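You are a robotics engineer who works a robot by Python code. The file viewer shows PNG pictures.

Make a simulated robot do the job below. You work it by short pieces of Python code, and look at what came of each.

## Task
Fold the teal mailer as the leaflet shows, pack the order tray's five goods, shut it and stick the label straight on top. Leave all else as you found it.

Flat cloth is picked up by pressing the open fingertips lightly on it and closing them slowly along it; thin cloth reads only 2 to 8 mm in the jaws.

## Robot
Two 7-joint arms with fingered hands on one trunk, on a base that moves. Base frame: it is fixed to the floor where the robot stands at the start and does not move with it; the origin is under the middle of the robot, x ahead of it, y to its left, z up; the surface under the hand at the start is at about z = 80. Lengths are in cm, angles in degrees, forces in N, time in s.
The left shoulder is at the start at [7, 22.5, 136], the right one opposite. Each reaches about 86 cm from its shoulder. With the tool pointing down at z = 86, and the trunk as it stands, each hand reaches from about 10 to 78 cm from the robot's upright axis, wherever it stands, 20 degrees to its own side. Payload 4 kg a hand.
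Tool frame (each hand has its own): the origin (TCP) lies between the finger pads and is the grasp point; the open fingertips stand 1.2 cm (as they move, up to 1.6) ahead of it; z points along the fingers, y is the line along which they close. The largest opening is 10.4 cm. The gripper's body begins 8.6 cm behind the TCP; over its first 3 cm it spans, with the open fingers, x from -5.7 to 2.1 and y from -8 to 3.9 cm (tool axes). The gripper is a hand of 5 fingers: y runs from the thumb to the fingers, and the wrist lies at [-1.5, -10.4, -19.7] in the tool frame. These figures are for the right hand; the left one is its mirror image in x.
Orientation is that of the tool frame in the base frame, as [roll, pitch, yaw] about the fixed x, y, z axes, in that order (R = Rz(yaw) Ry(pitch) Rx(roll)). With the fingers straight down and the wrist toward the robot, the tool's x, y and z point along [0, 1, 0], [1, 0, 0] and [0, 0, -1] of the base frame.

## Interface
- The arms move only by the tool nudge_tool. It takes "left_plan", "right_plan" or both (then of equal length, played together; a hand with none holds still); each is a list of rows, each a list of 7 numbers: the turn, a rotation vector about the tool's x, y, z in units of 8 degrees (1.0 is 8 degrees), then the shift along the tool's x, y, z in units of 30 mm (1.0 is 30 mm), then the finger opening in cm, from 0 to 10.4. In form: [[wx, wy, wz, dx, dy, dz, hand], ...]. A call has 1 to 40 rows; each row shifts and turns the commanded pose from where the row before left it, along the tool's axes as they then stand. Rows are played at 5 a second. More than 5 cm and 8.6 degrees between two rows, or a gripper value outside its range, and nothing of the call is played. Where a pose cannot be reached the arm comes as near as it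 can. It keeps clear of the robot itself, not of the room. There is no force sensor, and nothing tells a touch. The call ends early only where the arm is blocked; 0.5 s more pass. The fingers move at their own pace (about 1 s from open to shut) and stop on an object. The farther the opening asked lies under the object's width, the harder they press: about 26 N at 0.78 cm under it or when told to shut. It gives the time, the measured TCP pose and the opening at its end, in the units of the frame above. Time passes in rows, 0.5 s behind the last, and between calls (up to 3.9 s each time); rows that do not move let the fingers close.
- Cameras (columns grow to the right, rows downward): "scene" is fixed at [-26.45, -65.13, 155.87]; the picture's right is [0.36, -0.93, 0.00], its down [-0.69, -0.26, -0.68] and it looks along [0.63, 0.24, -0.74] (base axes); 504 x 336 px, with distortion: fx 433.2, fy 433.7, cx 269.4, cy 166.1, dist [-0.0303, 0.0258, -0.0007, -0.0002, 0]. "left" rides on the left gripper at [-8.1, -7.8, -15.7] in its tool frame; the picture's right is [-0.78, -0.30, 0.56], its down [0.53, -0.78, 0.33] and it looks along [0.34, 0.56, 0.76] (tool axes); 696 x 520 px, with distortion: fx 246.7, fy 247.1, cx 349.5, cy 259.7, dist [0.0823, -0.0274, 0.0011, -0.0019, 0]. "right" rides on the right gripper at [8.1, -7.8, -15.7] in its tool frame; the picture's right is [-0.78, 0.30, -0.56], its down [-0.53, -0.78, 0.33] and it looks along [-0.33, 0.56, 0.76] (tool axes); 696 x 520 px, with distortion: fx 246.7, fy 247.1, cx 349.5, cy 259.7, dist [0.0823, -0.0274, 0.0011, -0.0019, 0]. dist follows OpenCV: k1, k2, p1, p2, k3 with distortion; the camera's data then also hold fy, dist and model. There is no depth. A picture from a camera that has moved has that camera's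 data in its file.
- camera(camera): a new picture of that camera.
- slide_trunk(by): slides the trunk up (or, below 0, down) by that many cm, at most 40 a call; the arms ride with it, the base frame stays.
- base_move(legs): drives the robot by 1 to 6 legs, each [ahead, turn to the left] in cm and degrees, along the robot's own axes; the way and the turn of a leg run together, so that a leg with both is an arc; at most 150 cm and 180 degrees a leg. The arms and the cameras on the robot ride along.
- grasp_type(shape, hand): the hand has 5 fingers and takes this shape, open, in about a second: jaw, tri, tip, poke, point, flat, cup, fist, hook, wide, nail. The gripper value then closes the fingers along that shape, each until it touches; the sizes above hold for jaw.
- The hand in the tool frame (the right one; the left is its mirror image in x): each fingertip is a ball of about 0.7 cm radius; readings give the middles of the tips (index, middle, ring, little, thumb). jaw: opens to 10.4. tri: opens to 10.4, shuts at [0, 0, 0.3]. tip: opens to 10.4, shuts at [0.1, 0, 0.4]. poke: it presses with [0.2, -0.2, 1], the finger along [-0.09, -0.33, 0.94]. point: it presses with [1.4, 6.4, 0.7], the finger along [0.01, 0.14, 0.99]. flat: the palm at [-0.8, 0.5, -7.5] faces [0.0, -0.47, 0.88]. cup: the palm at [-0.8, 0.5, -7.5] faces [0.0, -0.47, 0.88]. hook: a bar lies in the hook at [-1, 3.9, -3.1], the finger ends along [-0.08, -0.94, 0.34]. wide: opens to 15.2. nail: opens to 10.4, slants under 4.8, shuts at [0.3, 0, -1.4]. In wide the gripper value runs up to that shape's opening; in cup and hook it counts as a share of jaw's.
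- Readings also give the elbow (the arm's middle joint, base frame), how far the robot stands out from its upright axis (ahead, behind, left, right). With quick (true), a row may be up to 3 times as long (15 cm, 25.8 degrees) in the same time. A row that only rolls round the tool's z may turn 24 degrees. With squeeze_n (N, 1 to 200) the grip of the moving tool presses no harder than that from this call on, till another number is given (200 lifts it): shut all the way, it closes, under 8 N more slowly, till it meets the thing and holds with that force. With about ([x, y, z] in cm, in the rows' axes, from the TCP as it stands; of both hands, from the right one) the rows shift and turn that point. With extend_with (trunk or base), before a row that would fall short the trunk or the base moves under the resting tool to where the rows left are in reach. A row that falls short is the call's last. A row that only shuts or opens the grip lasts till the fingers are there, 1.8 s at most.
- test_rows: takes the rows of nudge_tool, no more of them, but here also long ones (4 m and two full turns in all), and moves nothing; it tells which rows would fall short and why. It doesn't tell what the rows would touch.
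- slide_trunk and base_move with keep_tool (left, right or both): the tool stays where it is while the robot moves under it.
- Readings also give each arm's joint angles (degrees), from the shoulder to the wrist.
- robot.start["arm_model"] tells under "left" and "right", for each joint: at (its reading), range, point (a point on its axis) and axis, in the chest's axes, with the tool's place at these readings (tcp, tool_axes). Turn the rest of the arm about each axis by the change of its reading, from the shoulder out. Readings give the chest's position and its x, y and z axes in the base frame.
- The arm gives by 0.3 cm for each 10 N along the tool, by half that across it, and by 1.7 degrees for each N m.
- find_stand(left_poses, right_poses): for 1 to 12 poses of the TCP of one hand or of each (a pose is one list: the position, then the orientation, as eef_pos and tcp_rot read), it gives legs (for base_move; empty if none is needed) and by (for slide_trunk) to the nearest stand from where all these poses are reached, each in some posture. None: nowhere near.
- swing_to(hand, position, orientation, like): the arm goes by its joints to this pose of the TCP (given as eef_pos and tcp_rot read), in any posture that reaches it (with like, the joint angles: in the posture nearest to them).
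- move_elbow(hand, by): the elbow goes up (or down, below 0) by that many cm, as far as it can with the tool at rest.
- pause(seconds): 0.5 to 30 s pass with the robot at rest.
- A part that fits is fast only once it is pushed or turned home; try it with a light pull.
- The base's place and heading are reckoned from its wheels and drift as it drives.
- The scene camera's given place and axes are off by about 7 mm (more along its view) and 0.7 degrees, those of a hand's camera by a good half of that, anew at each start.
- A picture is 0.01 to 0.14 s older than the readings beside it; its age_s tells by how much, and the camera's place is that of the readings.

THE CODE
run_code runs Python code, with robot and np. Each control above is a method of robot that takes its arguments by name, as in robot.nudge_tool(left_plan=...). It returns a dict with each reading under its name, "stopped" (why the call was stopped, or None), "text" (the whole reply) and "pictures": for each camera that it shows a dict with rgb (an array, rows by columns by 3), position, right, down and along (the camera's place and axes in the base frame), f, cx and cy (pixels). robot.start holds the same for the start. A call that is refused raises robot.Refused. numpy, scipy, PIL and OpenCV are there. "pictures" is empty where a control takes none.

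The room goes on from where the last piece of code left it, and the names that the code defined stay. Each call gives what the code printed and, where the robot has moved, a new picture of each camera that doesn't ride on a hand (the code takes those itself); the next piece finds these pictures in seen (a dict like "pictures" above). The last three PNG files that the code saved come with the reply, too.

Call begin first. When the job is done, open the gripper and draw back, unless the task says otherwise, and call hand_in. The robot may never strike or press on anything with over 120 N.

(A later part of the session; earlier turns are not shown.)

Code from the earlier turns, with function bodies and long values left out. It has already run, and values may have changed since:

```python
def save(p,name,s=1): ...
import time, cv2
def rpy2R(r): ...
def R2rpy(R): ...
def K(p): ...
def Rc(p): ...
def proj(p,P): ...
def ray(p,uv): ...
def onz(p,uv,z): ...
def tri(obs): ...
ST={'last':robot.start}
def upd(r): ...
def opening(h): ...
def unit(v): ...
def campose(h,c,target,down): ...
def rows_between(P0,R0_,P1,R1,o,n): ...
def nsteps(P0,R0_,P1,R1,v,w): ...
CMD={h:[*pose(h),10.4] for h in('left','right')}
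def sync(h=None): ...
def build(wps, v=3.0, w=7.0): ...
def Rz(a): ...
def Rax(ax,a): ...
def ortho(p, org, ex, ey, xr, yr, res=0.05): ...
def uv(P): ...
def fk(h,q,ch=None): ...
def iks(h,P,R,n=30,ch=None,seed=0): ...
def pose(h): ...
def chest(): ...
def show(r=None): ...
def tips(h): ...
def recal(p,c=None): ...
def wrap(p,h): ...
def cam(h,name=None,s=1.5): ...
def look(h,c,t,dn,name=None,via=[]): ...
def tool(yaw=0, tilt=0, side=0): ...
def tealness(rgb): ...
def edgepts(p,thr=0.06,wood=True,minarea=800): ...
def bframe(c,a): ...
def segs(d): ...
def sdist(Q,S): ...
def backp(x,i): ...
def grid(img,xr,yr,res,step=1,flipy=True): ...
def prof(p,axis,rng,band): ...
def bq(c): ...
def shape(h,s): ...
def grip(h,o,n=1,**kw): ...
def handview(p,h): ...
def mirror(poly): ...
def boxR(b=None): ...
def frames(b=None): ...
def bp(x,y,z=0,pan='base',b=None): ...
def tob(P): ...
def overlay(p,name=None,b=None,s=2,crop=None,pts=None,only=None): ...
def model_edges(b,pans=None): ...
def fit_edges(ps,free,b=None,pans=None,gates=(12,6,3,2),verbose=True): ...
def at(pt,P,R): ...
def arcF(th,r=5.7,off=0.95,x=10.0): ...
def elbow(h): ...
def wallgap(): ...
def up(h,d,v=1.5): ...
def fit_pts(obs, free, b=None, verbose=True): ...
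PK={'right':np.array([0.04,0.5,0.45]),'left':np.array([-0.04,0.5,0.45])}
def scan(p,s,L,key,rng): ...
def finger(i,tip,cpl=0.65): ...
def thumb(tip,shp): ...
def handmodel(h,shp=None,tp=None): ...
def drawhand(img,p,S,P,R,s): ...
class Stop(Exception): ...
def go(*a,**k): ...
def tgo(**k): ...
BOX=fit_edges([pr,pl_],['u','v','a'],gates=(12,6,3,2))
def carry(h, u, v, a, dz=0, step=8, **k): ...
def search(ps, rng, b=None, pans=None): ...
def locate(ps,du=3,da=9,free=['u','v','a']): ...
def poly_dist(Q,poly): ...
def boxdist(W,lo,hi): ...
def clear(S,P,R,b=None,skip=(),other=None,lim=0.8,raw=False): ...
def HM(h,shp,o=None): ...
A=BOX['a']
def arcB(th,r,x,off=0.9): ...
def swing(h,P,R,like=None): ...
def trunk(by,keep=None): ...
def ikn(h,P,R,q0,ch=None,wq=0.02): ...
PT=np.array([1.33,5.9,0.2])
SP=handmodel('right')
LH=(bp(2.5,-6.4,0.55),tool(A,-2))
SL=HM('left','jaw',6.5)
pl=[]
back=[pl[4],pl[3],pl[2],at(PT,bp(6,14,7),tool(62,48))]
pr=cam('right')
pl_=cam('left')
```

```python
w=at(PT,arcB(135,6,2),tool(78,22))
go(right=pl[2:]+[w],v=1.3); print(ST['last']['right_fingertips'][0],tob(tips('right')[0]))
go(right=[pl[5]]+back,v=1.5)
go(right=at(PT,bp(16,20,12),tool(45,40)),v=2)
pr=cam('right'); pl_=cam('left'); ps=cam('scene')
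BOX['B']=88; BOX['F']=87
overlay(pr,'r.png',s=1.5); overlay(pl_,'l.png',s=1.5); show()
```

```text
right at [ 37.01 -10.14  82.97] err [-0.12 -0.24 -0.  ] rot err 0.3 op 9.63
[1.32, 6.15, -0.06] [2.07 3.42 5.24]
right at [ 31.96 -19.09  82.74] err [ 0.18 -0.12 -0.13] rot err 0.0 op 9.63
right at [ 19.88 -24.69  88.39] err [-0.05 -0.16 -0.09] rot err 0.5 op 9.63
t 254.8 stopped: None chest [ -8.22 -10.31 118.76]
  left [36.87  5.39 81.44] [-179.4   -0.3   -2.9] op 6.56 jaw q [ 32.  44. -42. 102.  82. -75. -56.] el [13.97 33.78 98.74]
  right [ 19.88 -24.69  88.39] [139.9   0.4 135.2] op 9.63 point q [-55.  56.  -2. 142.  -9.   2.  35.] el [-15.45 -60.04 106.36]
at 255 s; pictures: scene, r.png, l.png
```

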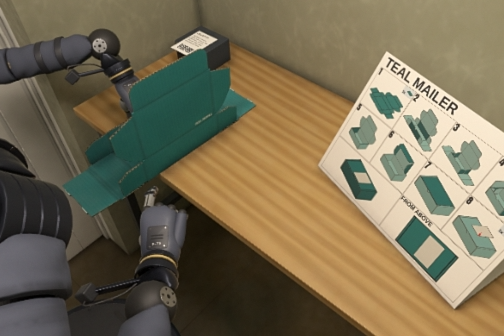

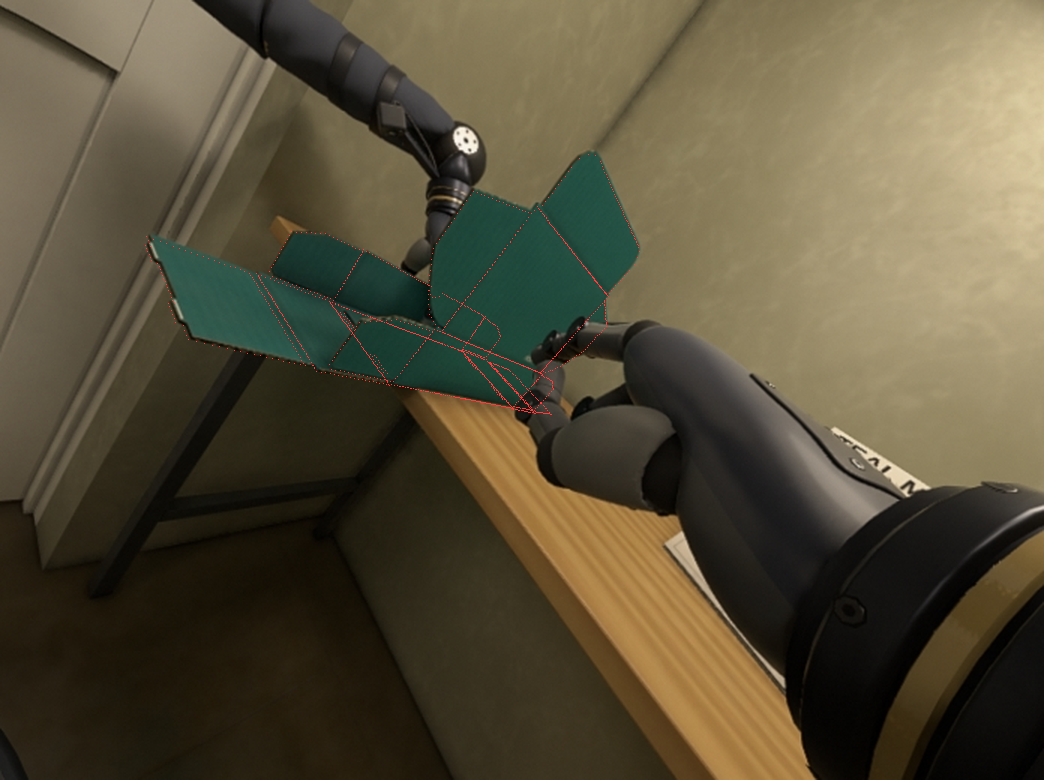

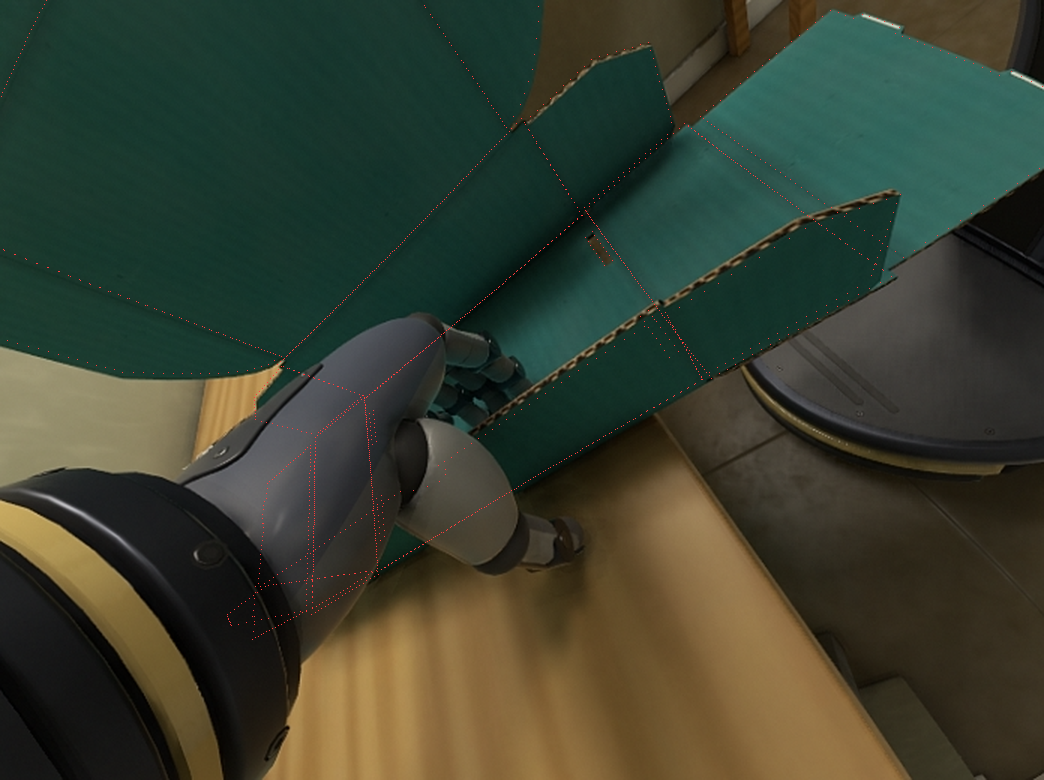

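```python
def arcE(s,q,al,r=4.9,z=3.2,off=0.9):
    # s: +1 right, -1 left ; q: +1 back, -1 front
    a=np.radians(al); d=np.array([s*np.cos(a),-q*np.sin(a)]); n=np.array([s*np.sin(a),q*np.cos(a)])
    p=np.array([11*s,7.0*q])+r*d+off*n; return bp(p[0],p[1],z)
def ename(s,q): return 'e'+('B' if q>0 else 'F')+('r' if s>0 else 'l')
PTs={'right':np.array([1.35,6.2,0.0]),'left':np.array([-1.35,6.2,0.0])}; SP=handmodel('right'); SL=handmodel('left'); LH=pose('left')
for q in(1,-1):
  for yw,tl in((0,25),(0,15),(15,25),(-15,25)):
    print('q',q,yw,tl)
    for al in(0,30,60,90,110,132):
        b=dict(BOX,**{ename(1,q):al}); 
        if q<0: b['eBr']=88
        print('   ',al,clear(SP,*at(PTs['right'],arcE(1,q,al),tool(A+90+yw,tl)),b,other=(SL,*LH),skip=[(ename(1,q),[0])]))
```

```text
q 1 0 25
    0 eBr:idx0.1
    30 eBr:idx0.3
    60 eBr:idx0.4
    90 eBr:idx0.4
    110 eBr:idx0.4
    132 eBr:idx0.3 Dr:ring0.0
q 1 0 15
    0 eBr:idx0.1
    30 eBr:idx0.2
    60 eBr:idx0.2
    90 eBr:idx0.2
    110 eBr:idx0.1 Dr:ring0.4
    132 eBr:idx0.1 Dr:palm-0.9
q 1 15 25
    0 eBr:idx0.2
    30 eBr:idx0.4
    60 eBr:idx0.4
    90 eBr:idx0.4
    110 eBr:idx0.3 Dr:ring0.4
    132 eBr:idx0.1 Dr:palm-0.7
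q 1 -15 25
    0 eBr:idx-0.1
    30 eBr:idx0.2
    60 eBr:idx0.4
    90 eBr:idx0.5
    110 eBr:idx0.4
    132 eBr:idx0.4
q -1 0 25
    0 eFr:idx-0.4
    30 eFr:idx-0.0
    60 eFr:idx0.2
    90 eFr:idx0.4
    110 eFr:idx0.5
    132 eFr:idx0.5
q -1 0 15
    0 eFr:idx-0.4
    30 eFr:idx-0.2
    60 eFr:idx0.0
    90 eFr:idx0.2
    110 eFr:idx0.3
    132 eFr:idx0.3
q -1 15 25
    0 eFr:idx-0.6
    30 eFr:idx-0.2
    60 eFr:idx0.1
    90 eFr:idx0.4
    110 eFr:idx0.5
    132 eFr:idx0.6
q -1 -15 25
    0 eFr:idx-0.2
    30 eFr:idx0.1
    60 eFr:idx0.3
    90 eFr:idx0.5
    110 eFr:idx0.5
    132 eFr:idx0.5
at 255 s; pictures: none, as the robot has not moved
```

```python
tgo(right=at(PTs['right'],[27,-24,91],tool(20,28)))
trunk(15,'both'); show(); print(tob(tips('left')[[0,4]]))
def earpath(h,s,q,yw0,yw1,amax,tl=25,r=4.9,z=3.2):
    base=A+90*s
    return [at(PTs[h],arcE(s,q,al,r,z),tool(base+yw0+(yw1-yw0)*max(al,0)/132,tl)) for al in list(range(-12,int(amax)-5,12))+[amax]]
pl=earpath('right',1,1,10,-12,131)
go(right=[at(PTs['right'],bp(16,13,4),tool(A+100,25))]+pl,test=True)
```

```text
Traceback (most recent call last):
  File "code52", line 2, in <module>
    tgo(right=at(PTs['right'],[27,-24,91],tool(20,28)))
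    ~~~^^^^^^^^^^^^^^^^^^^^^^^^^^^^^^^^^^^^^^^^^^^^^^^^
  File "code38", line 15, in tgo
    if not ok: raise Stop(s.getvalue())
               ^^^^^^^^^^^^^^^^^^^^^^^^
Stop: TEST right hand would fall short: row 2, 3, 4 (row 2: joint 4 at its end (1 is at the shoulder); short by 0.7 cm and 6.0 degrees; the last pose is in reach with the trunk moved by 5.0 cm; with extend_with the robot looks for a place from which the rows are in reach)
at 255 s; pictures: scene
```

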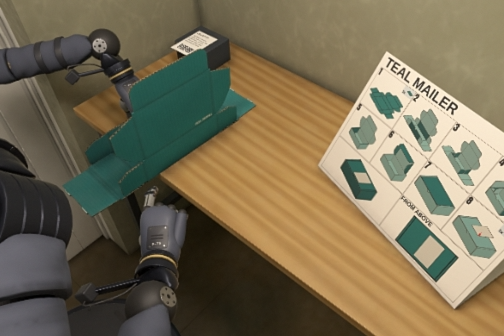

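```python
trunk(15,'both'); show(); print(tob(tips('left')[[0,4]]))
def earpath(h,s,q,yw0,yw1,amax,tl=25,r=4.9,z=3.2):
    base=BOX['a']+90*s
    return [at(PTs[h],arcE(s,q,al,r,z),tool(base+yw0+(yw1-yw0)*max(al,0)/132,tl)) for al in list(range(-12,int(amax)-5,12))+[amax]]
pl=earpath('right',1,1,10,-12,131)
go(right=[at(PTs['right'],bp(16,13,4),tool(A+100,25))]+pl,test=True)
```

```text
t 257.7 stopped: None chest [ -8.3  -10.38 133.72]
  left [36.86  5.33 81.54] [-179.5   -0.3   -3. ] op 6.44 jaw q [ 25.  35. -47.  80.  79. -64. -74.] el [ 12.55  29.85 109.25]
  right [ 19.84 -24.76  88.45] [139.9   0.3 135.2] op 9.63 point q [-39.  42. -19. 113. -19.  19.  33.] el [-16.2  -54.46 113.33]
[[  3.19  -2.36   1.04]
 [  2.42 -10.23   1.09]]
TEST every row is in reach
at 258 s; pictures: scene
```

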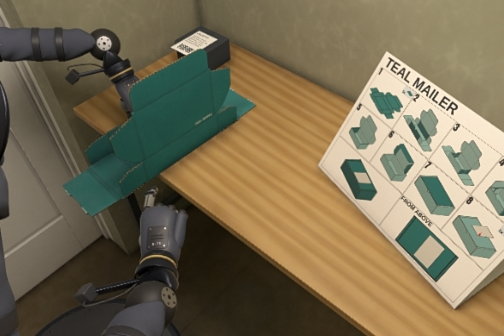

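```python
go(right=[at(PTs['right'],bp(16,13,4),tool(A+100,25))],v=2)
go(right=pl,v=1.2); print(ST['last']['right_fingertips'][0],tob(tips('right')[0]))
BOX['eBr']=128; overlay(cam('left'),'a.png',s=1.5)
go(right=[pl[-3],pl[-5],at(PTs['right'],bp(20,1,5),tool(A+80,25))],v=1.5)
BOX['eBr']=87
pr=cam('right'); pl_=cam('left'); overlay(pr,'r.png',s=1.5); overlay(pl_,'l.png',s=1.5);
```

```text
right at [ 17.18 -15.25  81.42] err [ 0.    0.13 -0.08] rot err 0.1 op 9.63
right at [24.83 -3.14 80.78] err [0.06 0.13 0.08] rot err 0.2 op 9.63
[1.38, 6.21, 0.0] [8.39 2.56 3.29]
right at [13.41 -1.14 82.56] err [0.09 0.11 0.06] rot err 0.2 op 9.63
at 269 s; pictures: scene, a.png, r.png, l.png
```

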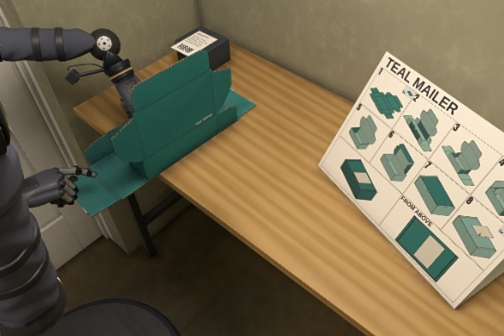

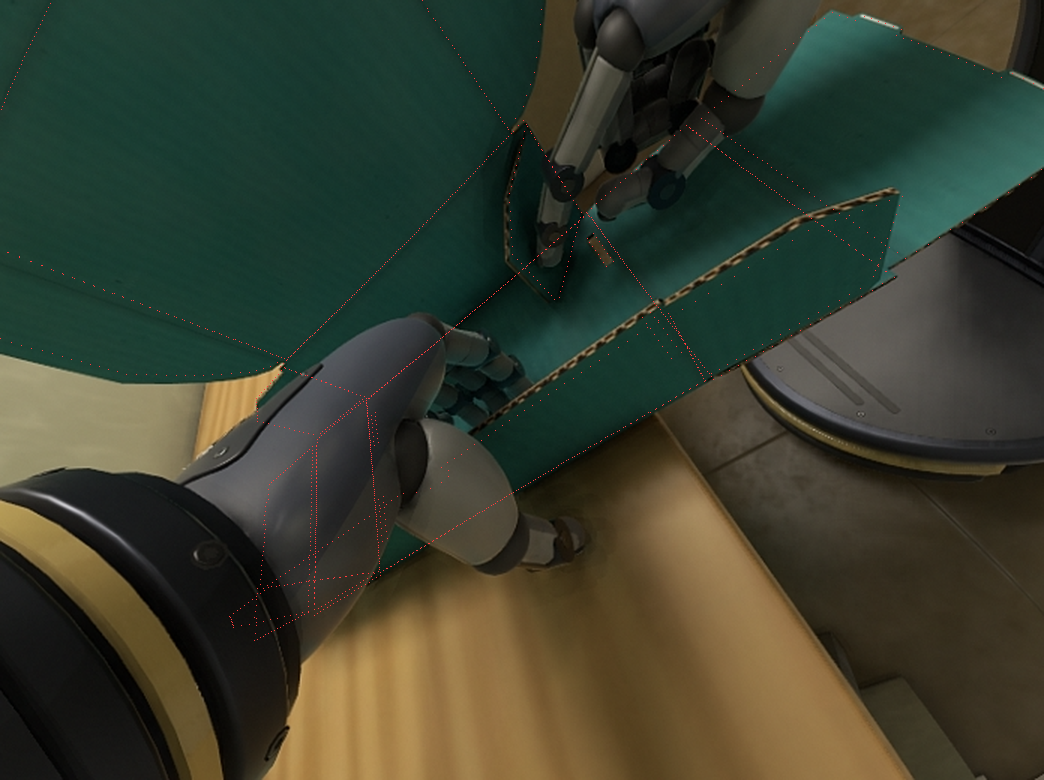

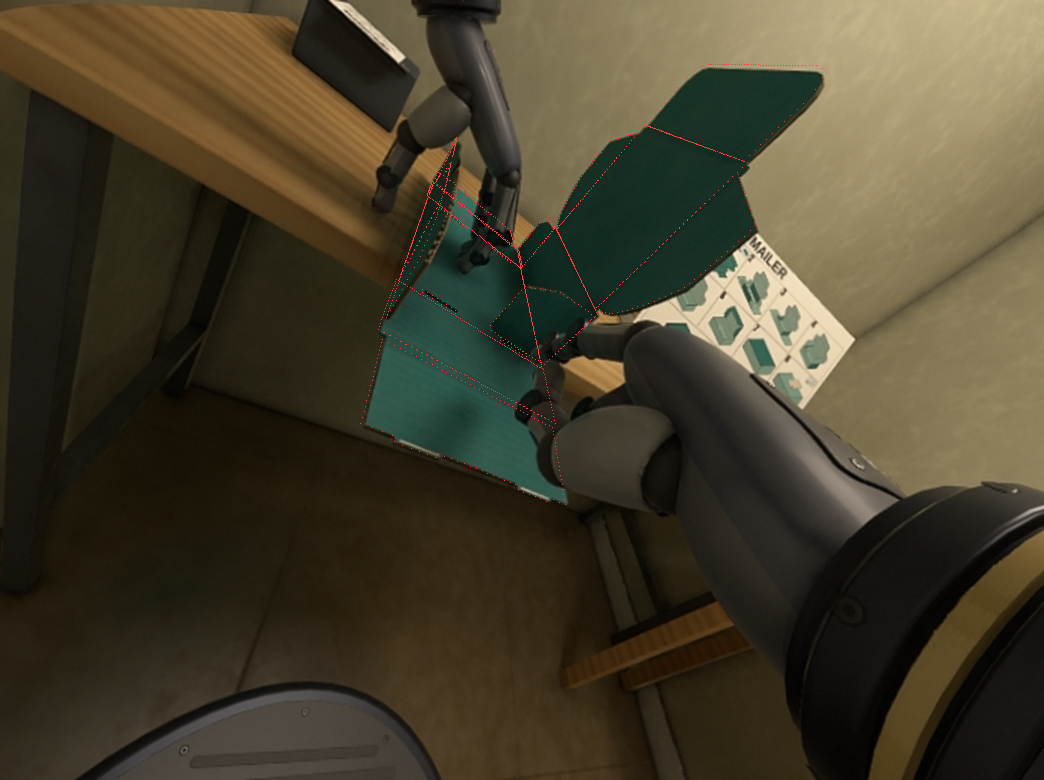

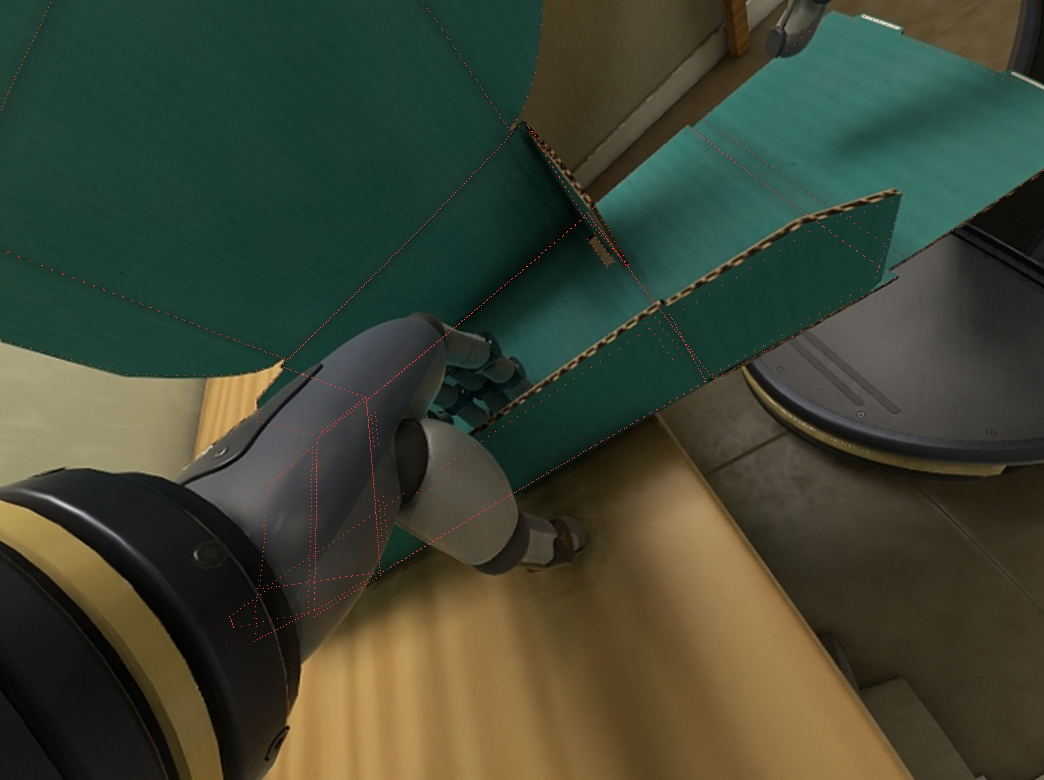

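```python
BOX['eBr']=88
pl=earpath('right',1,-1,-15,0,132)
pre=[at(PTs['right'],bp(21,-4,5),tool(A+78,25)),at(PTs['right'],bp(20.5,-10,4),tool(A+75,25))]
for w in pre+pl[:2]: print(clear(SP,*w,other=(SL,*LH)))
tgo(right=pre+pl,v=1.2); print(ST['last']['right_fingertips'][0],tob(tips('right')[0]))
go(right=[pl[-3],pl[-5],at(PTs['right'],bp(20,-1,5),tool(A+80,25))],v=1.5)
BOX['eFr']=88
pr=cam('right'); pl_=cam('left'); overlay(pl_,'l.png',s=1.5);
```

```text
eFr:idx-0.2
Traceback (most recent call last):
  File "code55", line 6, in <module>
    tgo(right=pre+pl,v=1.2); print(ST['last']['right_fingertips'][0],tob(tips('right')[0]))
    ~~~^^^^^^^^^^^^^^^^^^^^
  File "code38", line 15, in tgo
    if not ok: raise Stop(s.getvalue())
               ^^^^^^^^^^^^^^^^^^^^^^^^
Stop: TEST right hand would fall short: row 1, 2, 3, 4, 5 (row 1: the arm would meet the robot's body; short by 0.3 cm and 0.0 degrees; another posture of the arm reaches the last pose; with extend_with the robot looks for a place from which the rows are in reach)
at 269 s; pictures: scene
```

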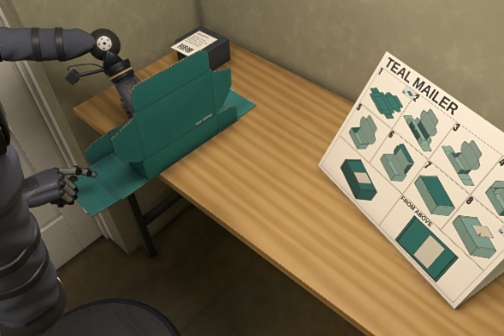

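```python
tgo(right=[at(PTs['right'],bp(22,12,8),tool(A+100,25)),([24,-38,96],tool(30,15))],v=2.5)
up('left',3.3,v=1); sync('left'); print(tob(pose('left')[0]))
go(left=(bp(2.5,-6.9,9),tool(A),4),v=1.5); go(left=(bp(-2.5,-7.0,9),None),v=2); go(left=(bp(-2.5,-7.0,4.3),None),v=1.2); grip('left',0)
carry('left',41,-6,-80); carry('left',42,-9,-40)
pr=cam('right'); pl_=cam('left'); locate([pr,pl_]); show()
carry('left',42,-13,0)
pr=cam('right'); pl_=cam('left'); locate([pr,pl_]); show()
overlay(pr,'r.png',s=1.5);
```

```text
right at [ 23.99 -38.08  95.81] err [-0.01 -0.08 -0.19] rot err 0.4 op 9.63
[ 2.38 -6.4   3.76]
left at [36.74  5.95 89.14] err [-0.18 -0.05  0.02] rot err 0.2 op 3.94
left at [41.66  5.68 89.24] err [-0.26 -0.2   0.12] rot err 0.2 op 3.94
left at [41.7   5.88 84.46] err [-0.21 -0.01  0.04] rot err 0.1 op 3.94
left at [42.26  1.32 84.54] err [ 0.01 -0.01  0.12] rot err 0.6 op 0.01
left at [38.17 -2.54 84.42] err [-0.07  0.05 -0.  ] rot err 0.6 op 0.01
{'u': 42.15, 'v': -8.3, 'a': -34.04} n 461 of 467 rms 0.53
t 285.6 stopped: None chest [ -8.19 -10.25 133.76]
  left [38.17 -2.54 84.42] [179.5   0.2  50.2] op 0.01 jaw q [ 11.  25. -40. 101.  26. -56.   1.] el [  6.64  24.94 104.3 ]
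  right [ 24.12 -38.02  95.83] [165.2  -0.2 119.7] op 9.63 point q [ 27.  92. -85. 134. 138.  23. -77.] el [ -0.9  -65.84 132.92]
left at [ 35.42 -10.5   84.73] err [-0.15 -0.05  0.31] rot err 0.2 op 0.01
{'u': 42.07, 'v': -12.9, 'a': -0.41} n 532 of 618 rms 0.81
t 289.0 stopped: None chest [ -8.18 -10.27 133.78]
  left [ 35.42 -10.5   84.73] [179.8   0.   84.1] op 0.01 jaw q [  7.   8. -47. 101. -15. -72.  46.] el [  4.85  15.41 101.17]
  right [ 24.13 -38.03  95.83] [165.1  -0.2 119.7] op 9.63 point q [ 27.  92. -85. 134. 138.  23. -77.] el [ -0.9  -65.84 132.92]
at 289 s; pictures: scene, r.png
```

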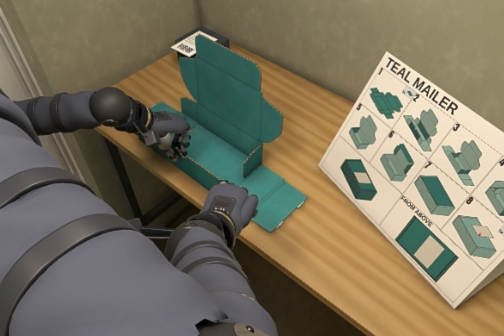

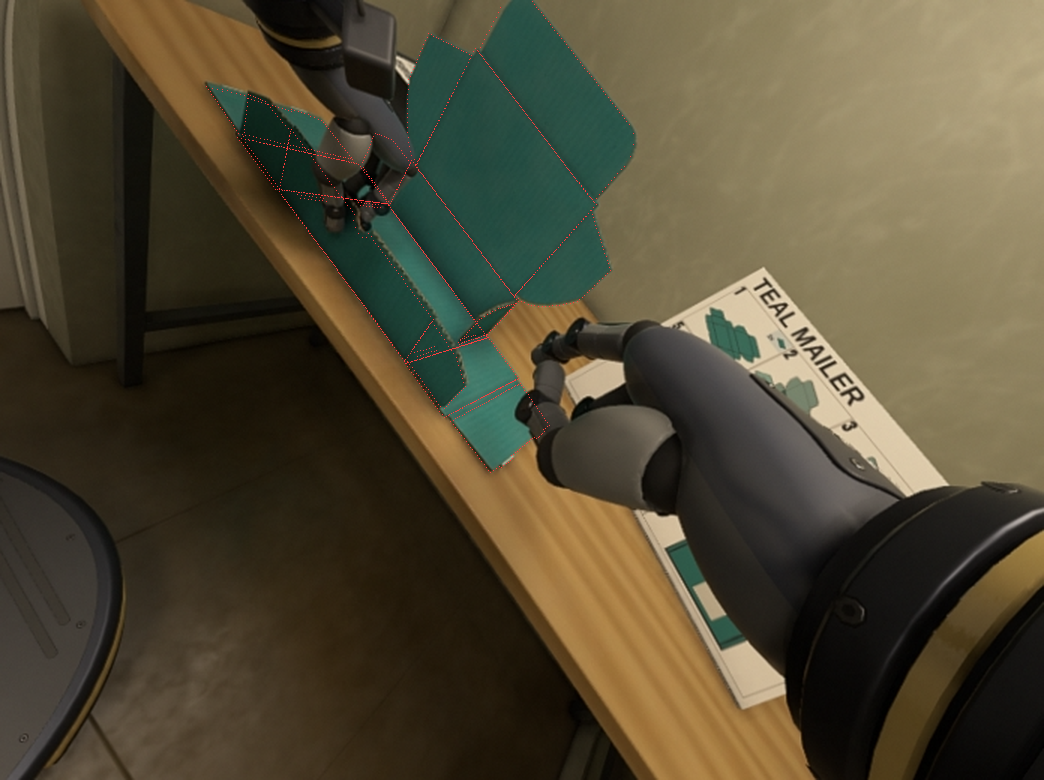

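```python
grip('left',6.5)
pr=cam('right'); pl_=cam('left'); BOX.update(fit_edges([pr,pl_],['u','v','a'],gates=(5,3,2))); A=BOX['a']
go(left=(bp(-2.5,-6.4,4),tool(A,-2)),v=1.0); sync('left'); go(left=(bp(-2.5,-6.4,0.65),tool(A,-2)),v=1.0); print(tob(tips('left')[[0,4]]))
SL=handmodel('left'); LH=pose('left')
pl=[at(PTs['right'],arcE(1,-1,al),tool(A+90-50+35*max(al,0)/132,22)) for al in list(range(-12,127,12))+[132]]
pre=[at(PTs['right'],bp(18,-12,10),tool(A+40,22))]
for w,al in zip(pl[::2],range(-12,140,24)): print(al,clear(SP,*w,dict(BOX,eFr=max(al,0)),other=(SL,*LH),skip=[('eFr',[0])]))
tgo(right=pre,v=2.5); tgo(right=pl,v=1.2); print(ST['last']['right_fingertips'][0],tob(tips('right')[0]))
go(right=[pl[-3],pl[-5],at(PTs['right'],bp(19,-2,7),tool(A+60,22))],v=1.5)
BOX['eFr']=88
pr=cam('right'); pl_=cam('left'); overlay(pl_,'l.png',s=1.5); overlay(pr,'r.png',s=1.5);
```

```text
{'u': 41.83, 'v': -13.01, 'a': -0.43} n 740 of 760 rms 0.81
left at [ 35.26 -10.5   84.29] err [-0.19 -0.05  0.17] rot err 0.5 op 6.33
left at [ 35.72 -10.6   81.49] err [ 0.27 -0.14  0.72] rot err 1.8 op 6.17
[[ -1.86  -2.29   0.94]
 [ -2.36 -10.27   1.13]]
-12 
12 eFr:idx0.1
36 eFr:idx0.2
60 eFr:idx0.3
84 eFr:idx0.4
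108 eFr:idx0.4
132 eFr:idx0.4
right at [ 26.23 -35.69  87.96] err [ 0.11 -0.07  0.16] rot err 0.5 op 9.63
right at [ 38.63 -27.19  80.81] err [-0.15  0.09 -0.19] rot err 0.4 op 0.03
[1.36, 6.27, 0.09] [ 8.22 -2.87  2.99]
right at [ 37.95 -37.62  84.62] err [ 0.01  0.01 -0.18] rot err 0.4 op 9.58
at 303 s; pictures: scene, l.png, r.png
```

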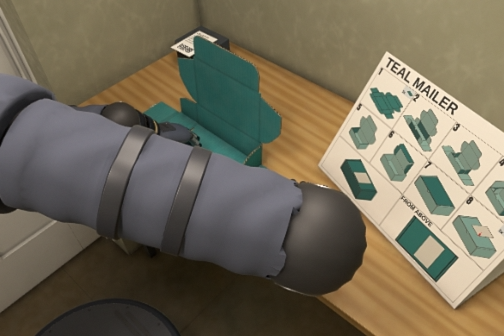

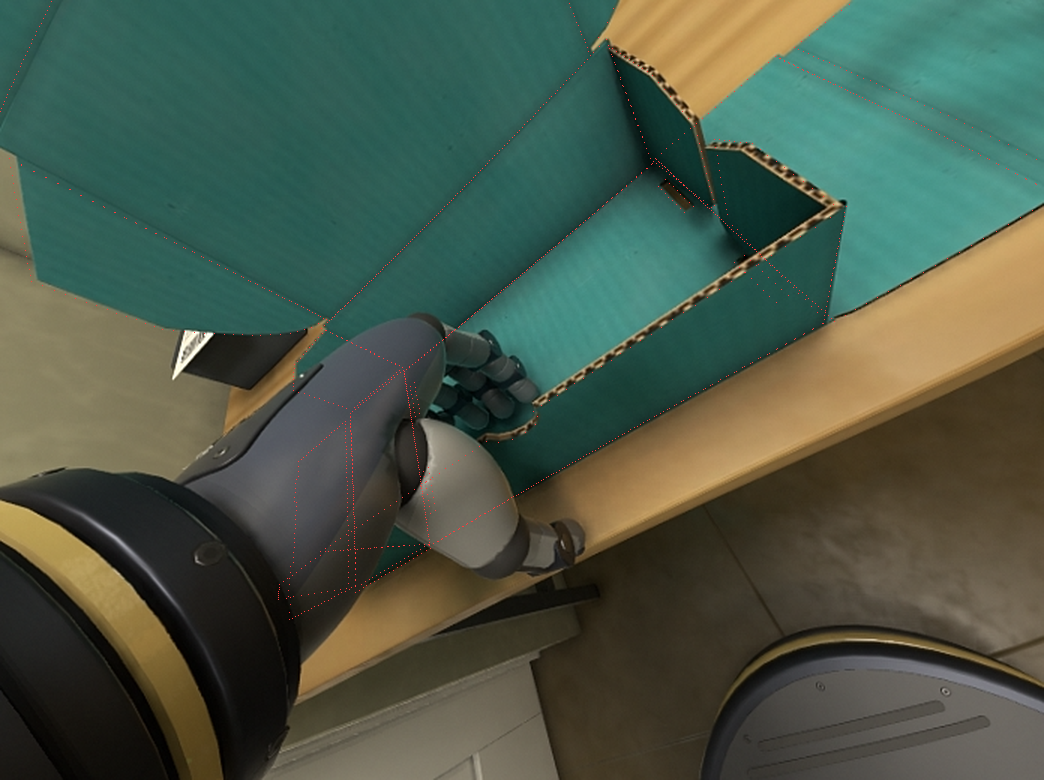

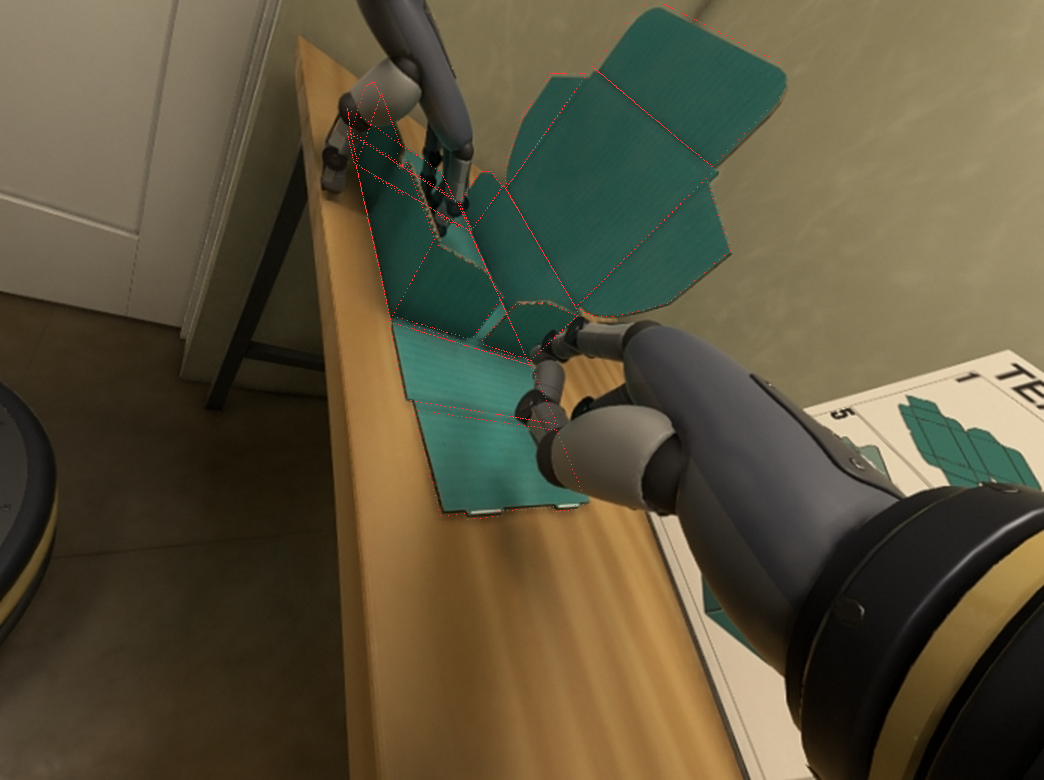

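```python
BOX['eFr']=91
go(left=(bp(-2.5,-6.4,10),None),v=1.5); sync('left'); tgo(left=(bp(-18,-9,12),tool(A-25,10)),v=2.5)
shape('right','jaw'); grip('right',4)
tgo(right=[(bp(12,-7,12),tool(A+10,5)),(bp(3,-7.0,10),tool(A))],v=2.5); go(right=(bp(3,-7.0,4.3),None),v=1.2); grip('right',0); print(ST['last']['right_fingertips'])
carry('right',43.5,-20,0)
grip('right',6.5)
pr=cam('right'); pl_=cam('left'); locate([pr,pl_],du=1,da=4); A=BOX['a']
go(right=(bp(2.5,-6.4,4),tool(A,-2)),v=1.0); sync('right'); go(right=(bp(2.5,-6.4,0.65),tool(A,-2)),v=1.0); print(tob(tips('right')[[0,4]]))
shape('left','point'); CMD['left'][2]=0; print(ST['last']['left_fingertips'])
SR=handmodel('right'); RH=pose('right'); SPL=handmodel('left')
pl=[at(PTs['left'],arcE(-1,1,al),tool(A-90-5+22*max(al,0)/132,22)) for al in list(range(-12,127,12))+[131]]
pre=[at(PTs['left'],bp(-21,-3,10),tool(A-65,20)),at(PTs['left'],bp(-21,7,5),tool(A-90,22)),at(PTs['left'],bp(-18.5,9.3,3.5),tool(A-95,22))]
for w in pre: print(clear(SPL,*w,other=(SR,*RH)))
for w,al in zip(pl[::2],range(-12,140,24)): print(al,clear(SPL,*w,dict(BOX,eBl=max(al,0)),other=(SR,*RH),skip=[('eBl',[0])]))
go(left=pre+pl,test=True)
q=ST['last']['left_joint angles']
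for w in pre+pl[::4]:
    q,e,el=ikn('left',*w,q); print(q.round(0),round(e,2),el,fk('left',q)[2][5])
overlay(cam('left'),'l.png',s=1.5);
```

```text
left at [ 35.59 -10.43  90.14] err [0.14 0.03 0.02] rot err 0.4 op 6.43
left at [33.02  5.12 92.11] err [ 0.06  0.06 -0.01] rot err 0.3 op 6.43
right at [ 34.91 -15.86  89.93] err [ 0.1   0.1  -0.19] rot err 0.6 op 3.94
right at [ 34.76 -15.93  84.19] err [-0.05  0.02 -0.23] rot err 0.4 op 3.94
[[0.68, 0.43, 0.52], [-1.11, 0.58, 0.29], [-2.77, 0.44, -0.02], [-4.28, 0.34, -1.21], [0.01, -0.79, 0.21]]
right at [ 36.65 -22.99  84.37] err [ 0.15  0.01 -0.05] rot err 0.8 op 0.0
{'u': 43.54, 'v': -20.29, 'a': -4.16} n 745 of 793 rms 0.61
right at [ 36.98 -22.15  84.1 ] err [ 0.01  0.17 -0.02] rot err 0.6 op 6.38
right at [ 37.31 -22.64  81.49] err [ 0.34 -0.33  0.72] rot err 1.6 op 6.3
[[  2.28  -2.31   1.04]
 [  2.83 -10.16   1.11]]
[[-1.4, 6.32, -0.15], [1.03, -0.77, -5.2], [2.5, -1.02, -5.89], [3.71, -0.98, -6.0], [-1.96, 3.27, -2.66]]


printer:wrist0.1
-12 printer:wrist0.2
12 eBl:idx0.0
36 eBl:idx0.1
60 eBl:idx0.2
84 eBl:idx0.3
108 eBl:idx0.3
132 eBl:idx0.4
TEST left hand would fall short: row 11, 12, 13, 14 (row 11: the arm is stretched; short by 0.7 cm and 1.0 degrees; another posture of the arm reaches the last pose; with extend_with the robot looks for a place from which the rows are in reach)
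[ 12.  33. -20.  84.  88. -59. -72.] 0.0 [  6.66  29.38 106.73] [ 36.78  22.8  102.98]
[  54.   11.  -37.    7.   99.  -76. -122.] 3.17 [ 26.27  16.96 116.15] [52.14 21.44 99.55]
[  55.    8.  -40.    7.   99.  -70. -124.] 5.55 [ 26.57  15.06 116.21] [52.72 17.75 99.65]
[  54.    6.  -41.    7.  100.  -69. -123.] 5.2 [ 26.49  13.76 115.93] [52.57 15.24 99.1 ]
[  52.    7.  -39.    7.  102.  -73. -122.] 1.92 [ 25.66  14.56 114.78] [50.95 16.79 96.88]
[  38.   14.  -39.   35.  102.  -65. -104.] 0.0 [ 20.2   18.7  109.54] [47.59 14.9  95.38]
[ 32.  15. -40.  49.  98. -53. -92.] 0.0 [ 17.23  19.22 107.34] [44.65 10.84 95.38]
at 324 s; pictures: scene, l.png
```

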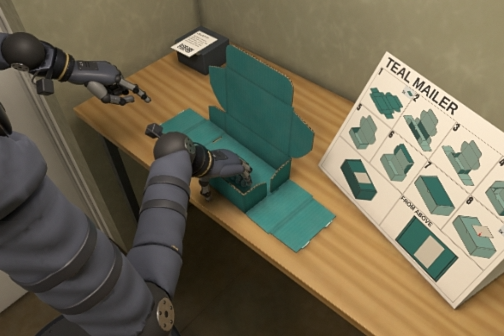

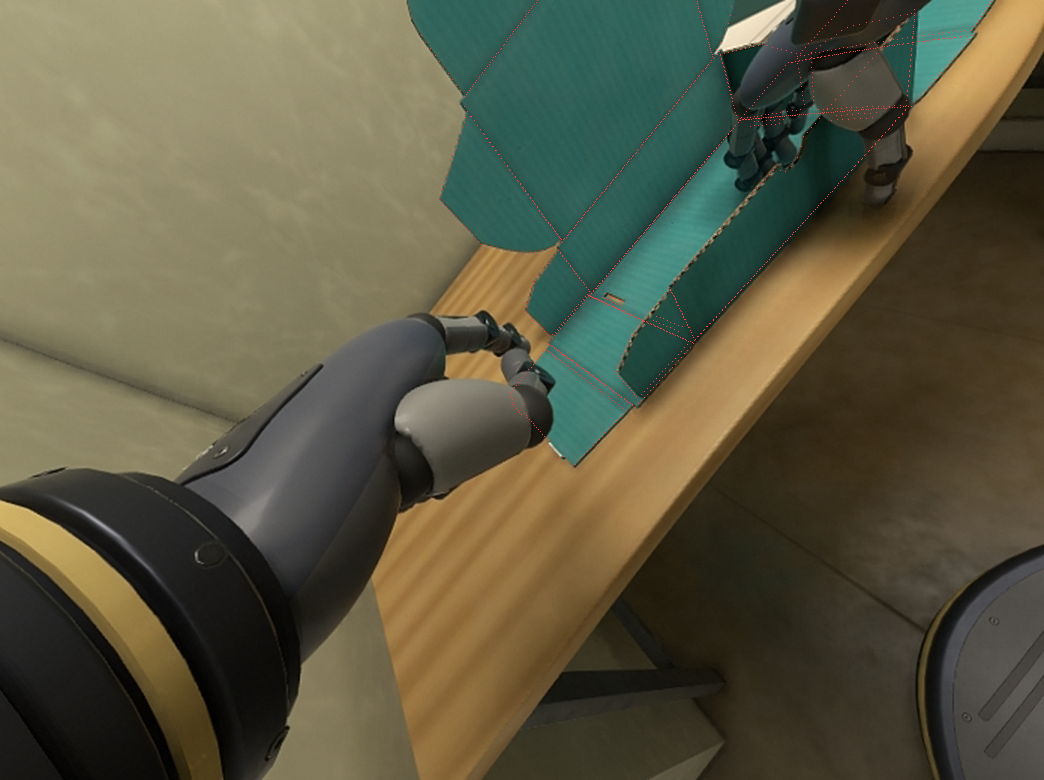

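```python
import itertools
def minclear(S,P,R,b,skip,other=None,cap=1.2):
    o=clear(S,P,R,b,skip=skip,other=other,raw=True)
    return min([cap]+[d-(1.5 if k in('hand','leaflet','wall','printer') else 0) for k,(d,n) in o.items()])
def wristd(h,P,R):
    w=P+R@np.array([-1.5 if h=='right' else 1.5,-10.4,-19.7]); c,Ax=chest(); return np.linalg.norm(w-(c+Ax@[7,22.5 if h=='left' else -22.5,0]))
SKL=HM('left','poke'); t0=time.time()
for al in(-10,15,45,90,132):
    res=[]
    for yw,tl,sd in itertools.product((0,-20,-40,-60),(0,12,24,36),(0,-15,-30,-45)):
        w=at(PK['left'],arcE(-1,1,al,r=5.2),tool(A+yw,tl,sd)); 
        if wristd('left',*w)>62: continue
        res.append((round(minclear(SKL,*w,dict(BOX,eBl=max(al,0)),[('eBl',[0])],other=(SR,*RH)),1),yw,tl,sd))
    print(al,[tuple(map(float,r)) for r in sorted(res,reverse=True)[:10]])
print(time.time()-t0)
```

```text
-10 [(0.3, 0.0, 36.0, -45.0), (0.2, -20.0, 36.0, -30.0), (0.2, -40.0, 36.0, 0.0), (0.1, -20.0, 36.0, -15.0), (0.1, -20.0, 36.0, -45.0), (-0.0, 0.0, 36.0, -30.0), (0.0, 0.0, 24.0, -30.0), (0.0, 0.0, 24.0, -45.0), (0.0, -20.0, 36.0, 0.0), (-0.0, -20.0, 24.0, -15.0)]
15 [(0.6, 0.0, 24.0, -45.0), (0.6, -20.0, 36.0, -45.0), (0.6, -40.0, 36.0, -30.0), (0.5, 0.0, 24.0, -30.0), (0.5, 0.0, 12.0, -15.0), (0.5, -20.0, 24.0, -30.0), (0.5, -20.0, 24.0, -45.0), (0.4, 0.0, 24.0, -15.0), (0.4, 0.0, 12.0, -30.0), (0.4, 0.0, 12.0, -45.0)]
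45 [(1.0, -40.0, 36.0, -45.0), (1.0, -40.0, 24.0, -45.0), (0.8, -20.0, 36.0, -45.0), (0.7, 0.0, 36.0, -45.0), (0.7, -20.0, 24.0, -45.0), (0.7, -20.0, 12.0, -45.0), (0.7, -20.0, 0.0, -45.0), (0.6, -20.0, 36.0, -30.0), (0.6, -40.0, 36.0, -30.0), (0.6, -40.0, 24.0, -30.0)]
90 [(1.0, 0.0, 24.0, -45.0), (0.9, 0.0, 12.0, -45.0), (0.9, -20.0, 36.0, -45.0), (0.8, 0.0, 0.0, -45.0), (0.8, -20.0, 24.0, -45.0), (0.7, -40.0, 36.0, -45.0), (0.6, 0.0, 12.0, -30.0), (0.6, -20.0, 36.0, -30.0), (0.6, -20.0, 12.0, -45.0), (0.5, 0.0, 0.0, -30.0)]
132 [(0.3, -20.0, 36.0, -30.0), (0.2, 0.0, 12.0, -45.0), (0.1, -20.0, 24.0, -45.0), (0.1, -40.0, 36.0, -30.0), (0.1, -40.0, 36.0, -45.0), (-0.0, 0.0, 0.0, -45.0), (0.0, -20.0, 36.0, -45.0), (0.0, -20.0, 24.0, -30.0), (-0.0, -40.0, 36.0, 0.0), (0.0, -40.0, 36.0, -15.0)]
0.7035417556762695
at 324 s; pictures: none, as the robot has not moved
```

```python
shape('left','poke'); print(ST['last']['left_fingertips'])
Rl=tool(A-22,33,-36)
pl=[at(PK['left'],arcE(-1,1,al,r=5.2),Rl) for al in list(range(-12,127,12))+[132]]
pre=[at(PK['left'],bp(-21,0,7),Rl),at(PK['left'],bp(-20.5,8,4),Rl),at(PK['left'],bp(-18.3,9.6,3.3),Rl)]
for w in pre: print(clear(SKL,*w,other=(SR,*RH)))
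for w,al in zip(pl[::2],range(-12,140,24)): print(al,clear(SKL,*w,dict(BOX,eBl=max(al,0)),other=(SR,*RH),skip=[('eBl',[0])]))
if go(left=pre+pl,test=True):
    go(left=pre,v=2); show(); go(left=pl,v=1.2); print(ST['last']['left_fingertips'][0],tob(tips('left')[0]))
    go(left=[pl[-3],pl[-5],at(PK['left'],bp(-19,0,5),Rl)],v=1.5)
    BOX['eBl']=88
    pr=cam('right'); pl_=cam('left'); overlay(pl_,'l.png',s=1.5); overlay(pr,'r.png',s=1.5);
```

```text
[[-0.18, 0.65, 0.53], [0.95, -0.37, -4.12], [2.46, -0.74, -5.21], [3.91, -0.93, -5.5], [-1.12, 0.12, -3.92]]



-12 eBl:ttip-0.2
12 eBl:idx0.5
36 eBl:ttip0.6
60 eBl:idx0.8
84 eBl:idx0.7
108 eBl:idx0.5
132 eBl:idx0.2
TEST every row is in reach
left at [53.98 -2.58 83.38] err [ 0.09 -0.23 -0.1 ] rot err 0.2 op 0.0
t 329.1 stopped: None chest [ -8.45 -10.25 133.82]
  left [53.98 -2.58 83.38] [146.9  36.   63.6] op 0.0 poke q [ 36.  26. -72.  54.  33.  19.  56.] el [ 18.02  24.75 109.55]
  right [ 37.23 -22.47  81.51] [-179.7    0.3   85.6] op 6.42 jaw q [  6.  20. -41. 100.  -9. -66.  52.] el [  3.16 -43.22 102.97]
left at [ 46.06 -12.18  83.31] err [-0.04 -0.25 -0.07] rot err 0.2 op 0.0
[-0.28, -0.19, 0.16] [-7.96  1.72  3.16]
left at [44.37 -1.18 84.99] err [ 0.   -0.21 -0.19] rot err 0.2 op 0.0
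at 335 s; pictures: scene, l.png, r.png
```

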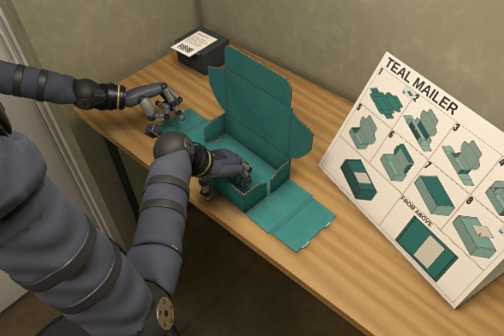

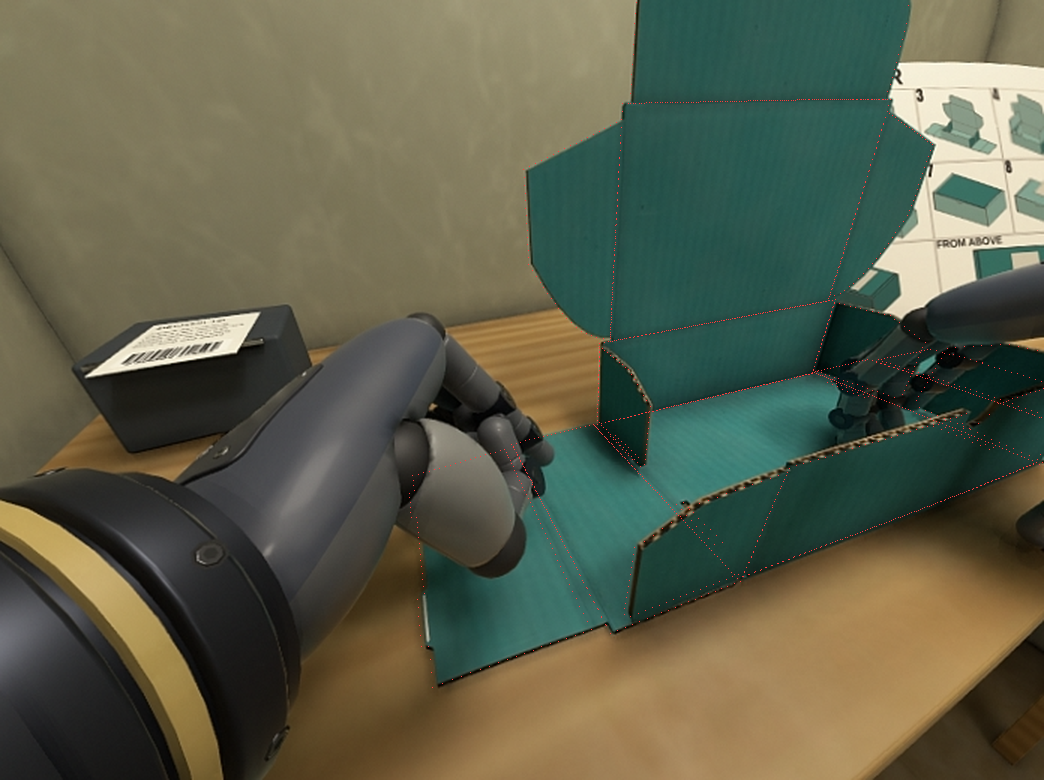

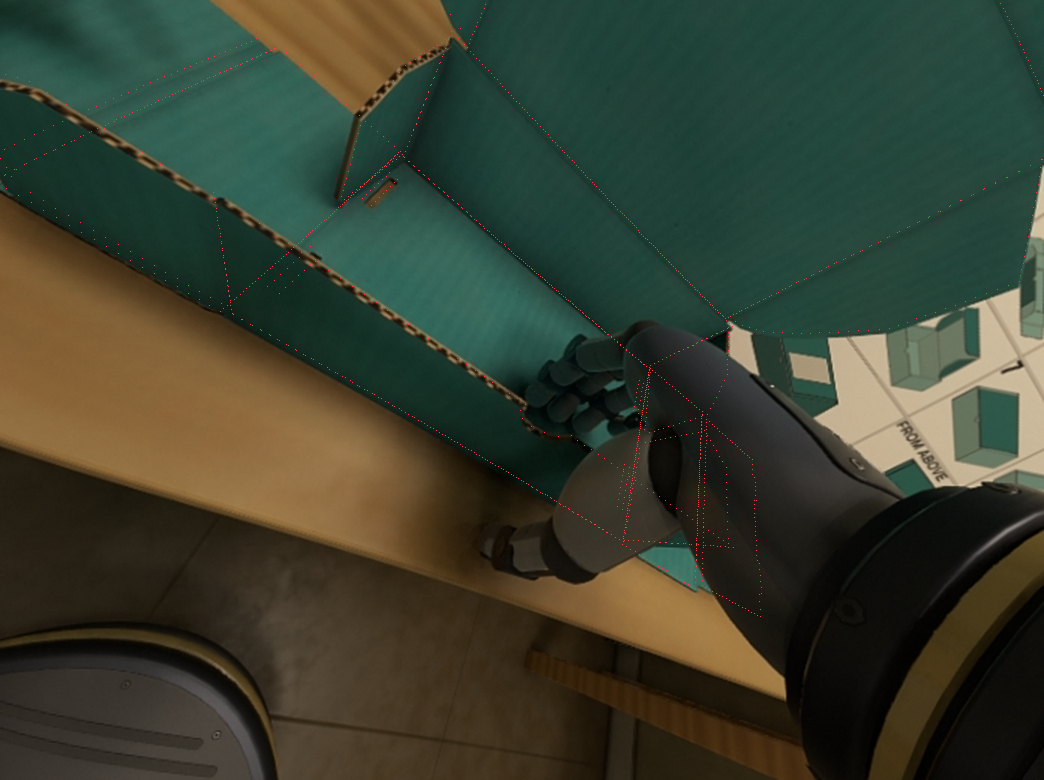

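```python
BOX['eBl']=87
Rl=tool(A-25,36,-30)
pl=[at(PK['left'],arcE(-1,-1,al,r=5.0),Rl) for al in list(range(-12,127,12))+[134]]
pre=[at(PK['left'],bp(-21,-2,10),Rl),at(PK['left'],bp(-20,-11,9),Rl),at(PK['left'],bp(-16.5,-10.5,3.5),Rl)]
for w in pre: print(clear(SKL,*w,other=(SR,*RH)))
for w,al in zip(pl[::2],range(-12,140,24)): print(al,clear(SKL,*w,dict(BOX,eFl=max(al,0)),other=(SR,*RH),skip=[('eFl',[0])]))
if go(left=pre+pl,test=True):
    go(left=pre,v=2); go(left=pl,v=1.2); print(ST['last']['left_fingertips'][0],tob(tips('left')[0]))
    go(left=[pl[-3],pl[-5],at(PK['left'],bp(-19,-2,7),Rl)],v=1.5)
    BOX['eFl']=88
    pr=cam('right'); pl_=cam('left'); overlay(pr,'r.png',s=1.5);
```

```text
-12 eFl:idx0.5
12 eFl:idx-0.4
36 eFl:idx-0.1
60 eFl:idx0.3
84 eFl:idx0.5
108 F:thumb0.5 eFl:thumb0.1
132 F:thumb-0.9 eFl:ttip-0.9
TEST every row is in reach
left at [33.5  -2.91 83.61] err [-0.22 -0.23 -0.05] rot err 0.3 op 0.0
left at [ 40.71 -11.51  83.27] err [-0.1   0.04 -0.09] rot err 0.4 op 0.0
[-0.31, -0.1, 0.29] [-8.14 -3.55  3.05]
left at [42.34 -1.11 87.11] err [-0.03 -0.31 -0.05] rot err 0.2 op 0.0
at 345 s; pictures: scene, r.png
```

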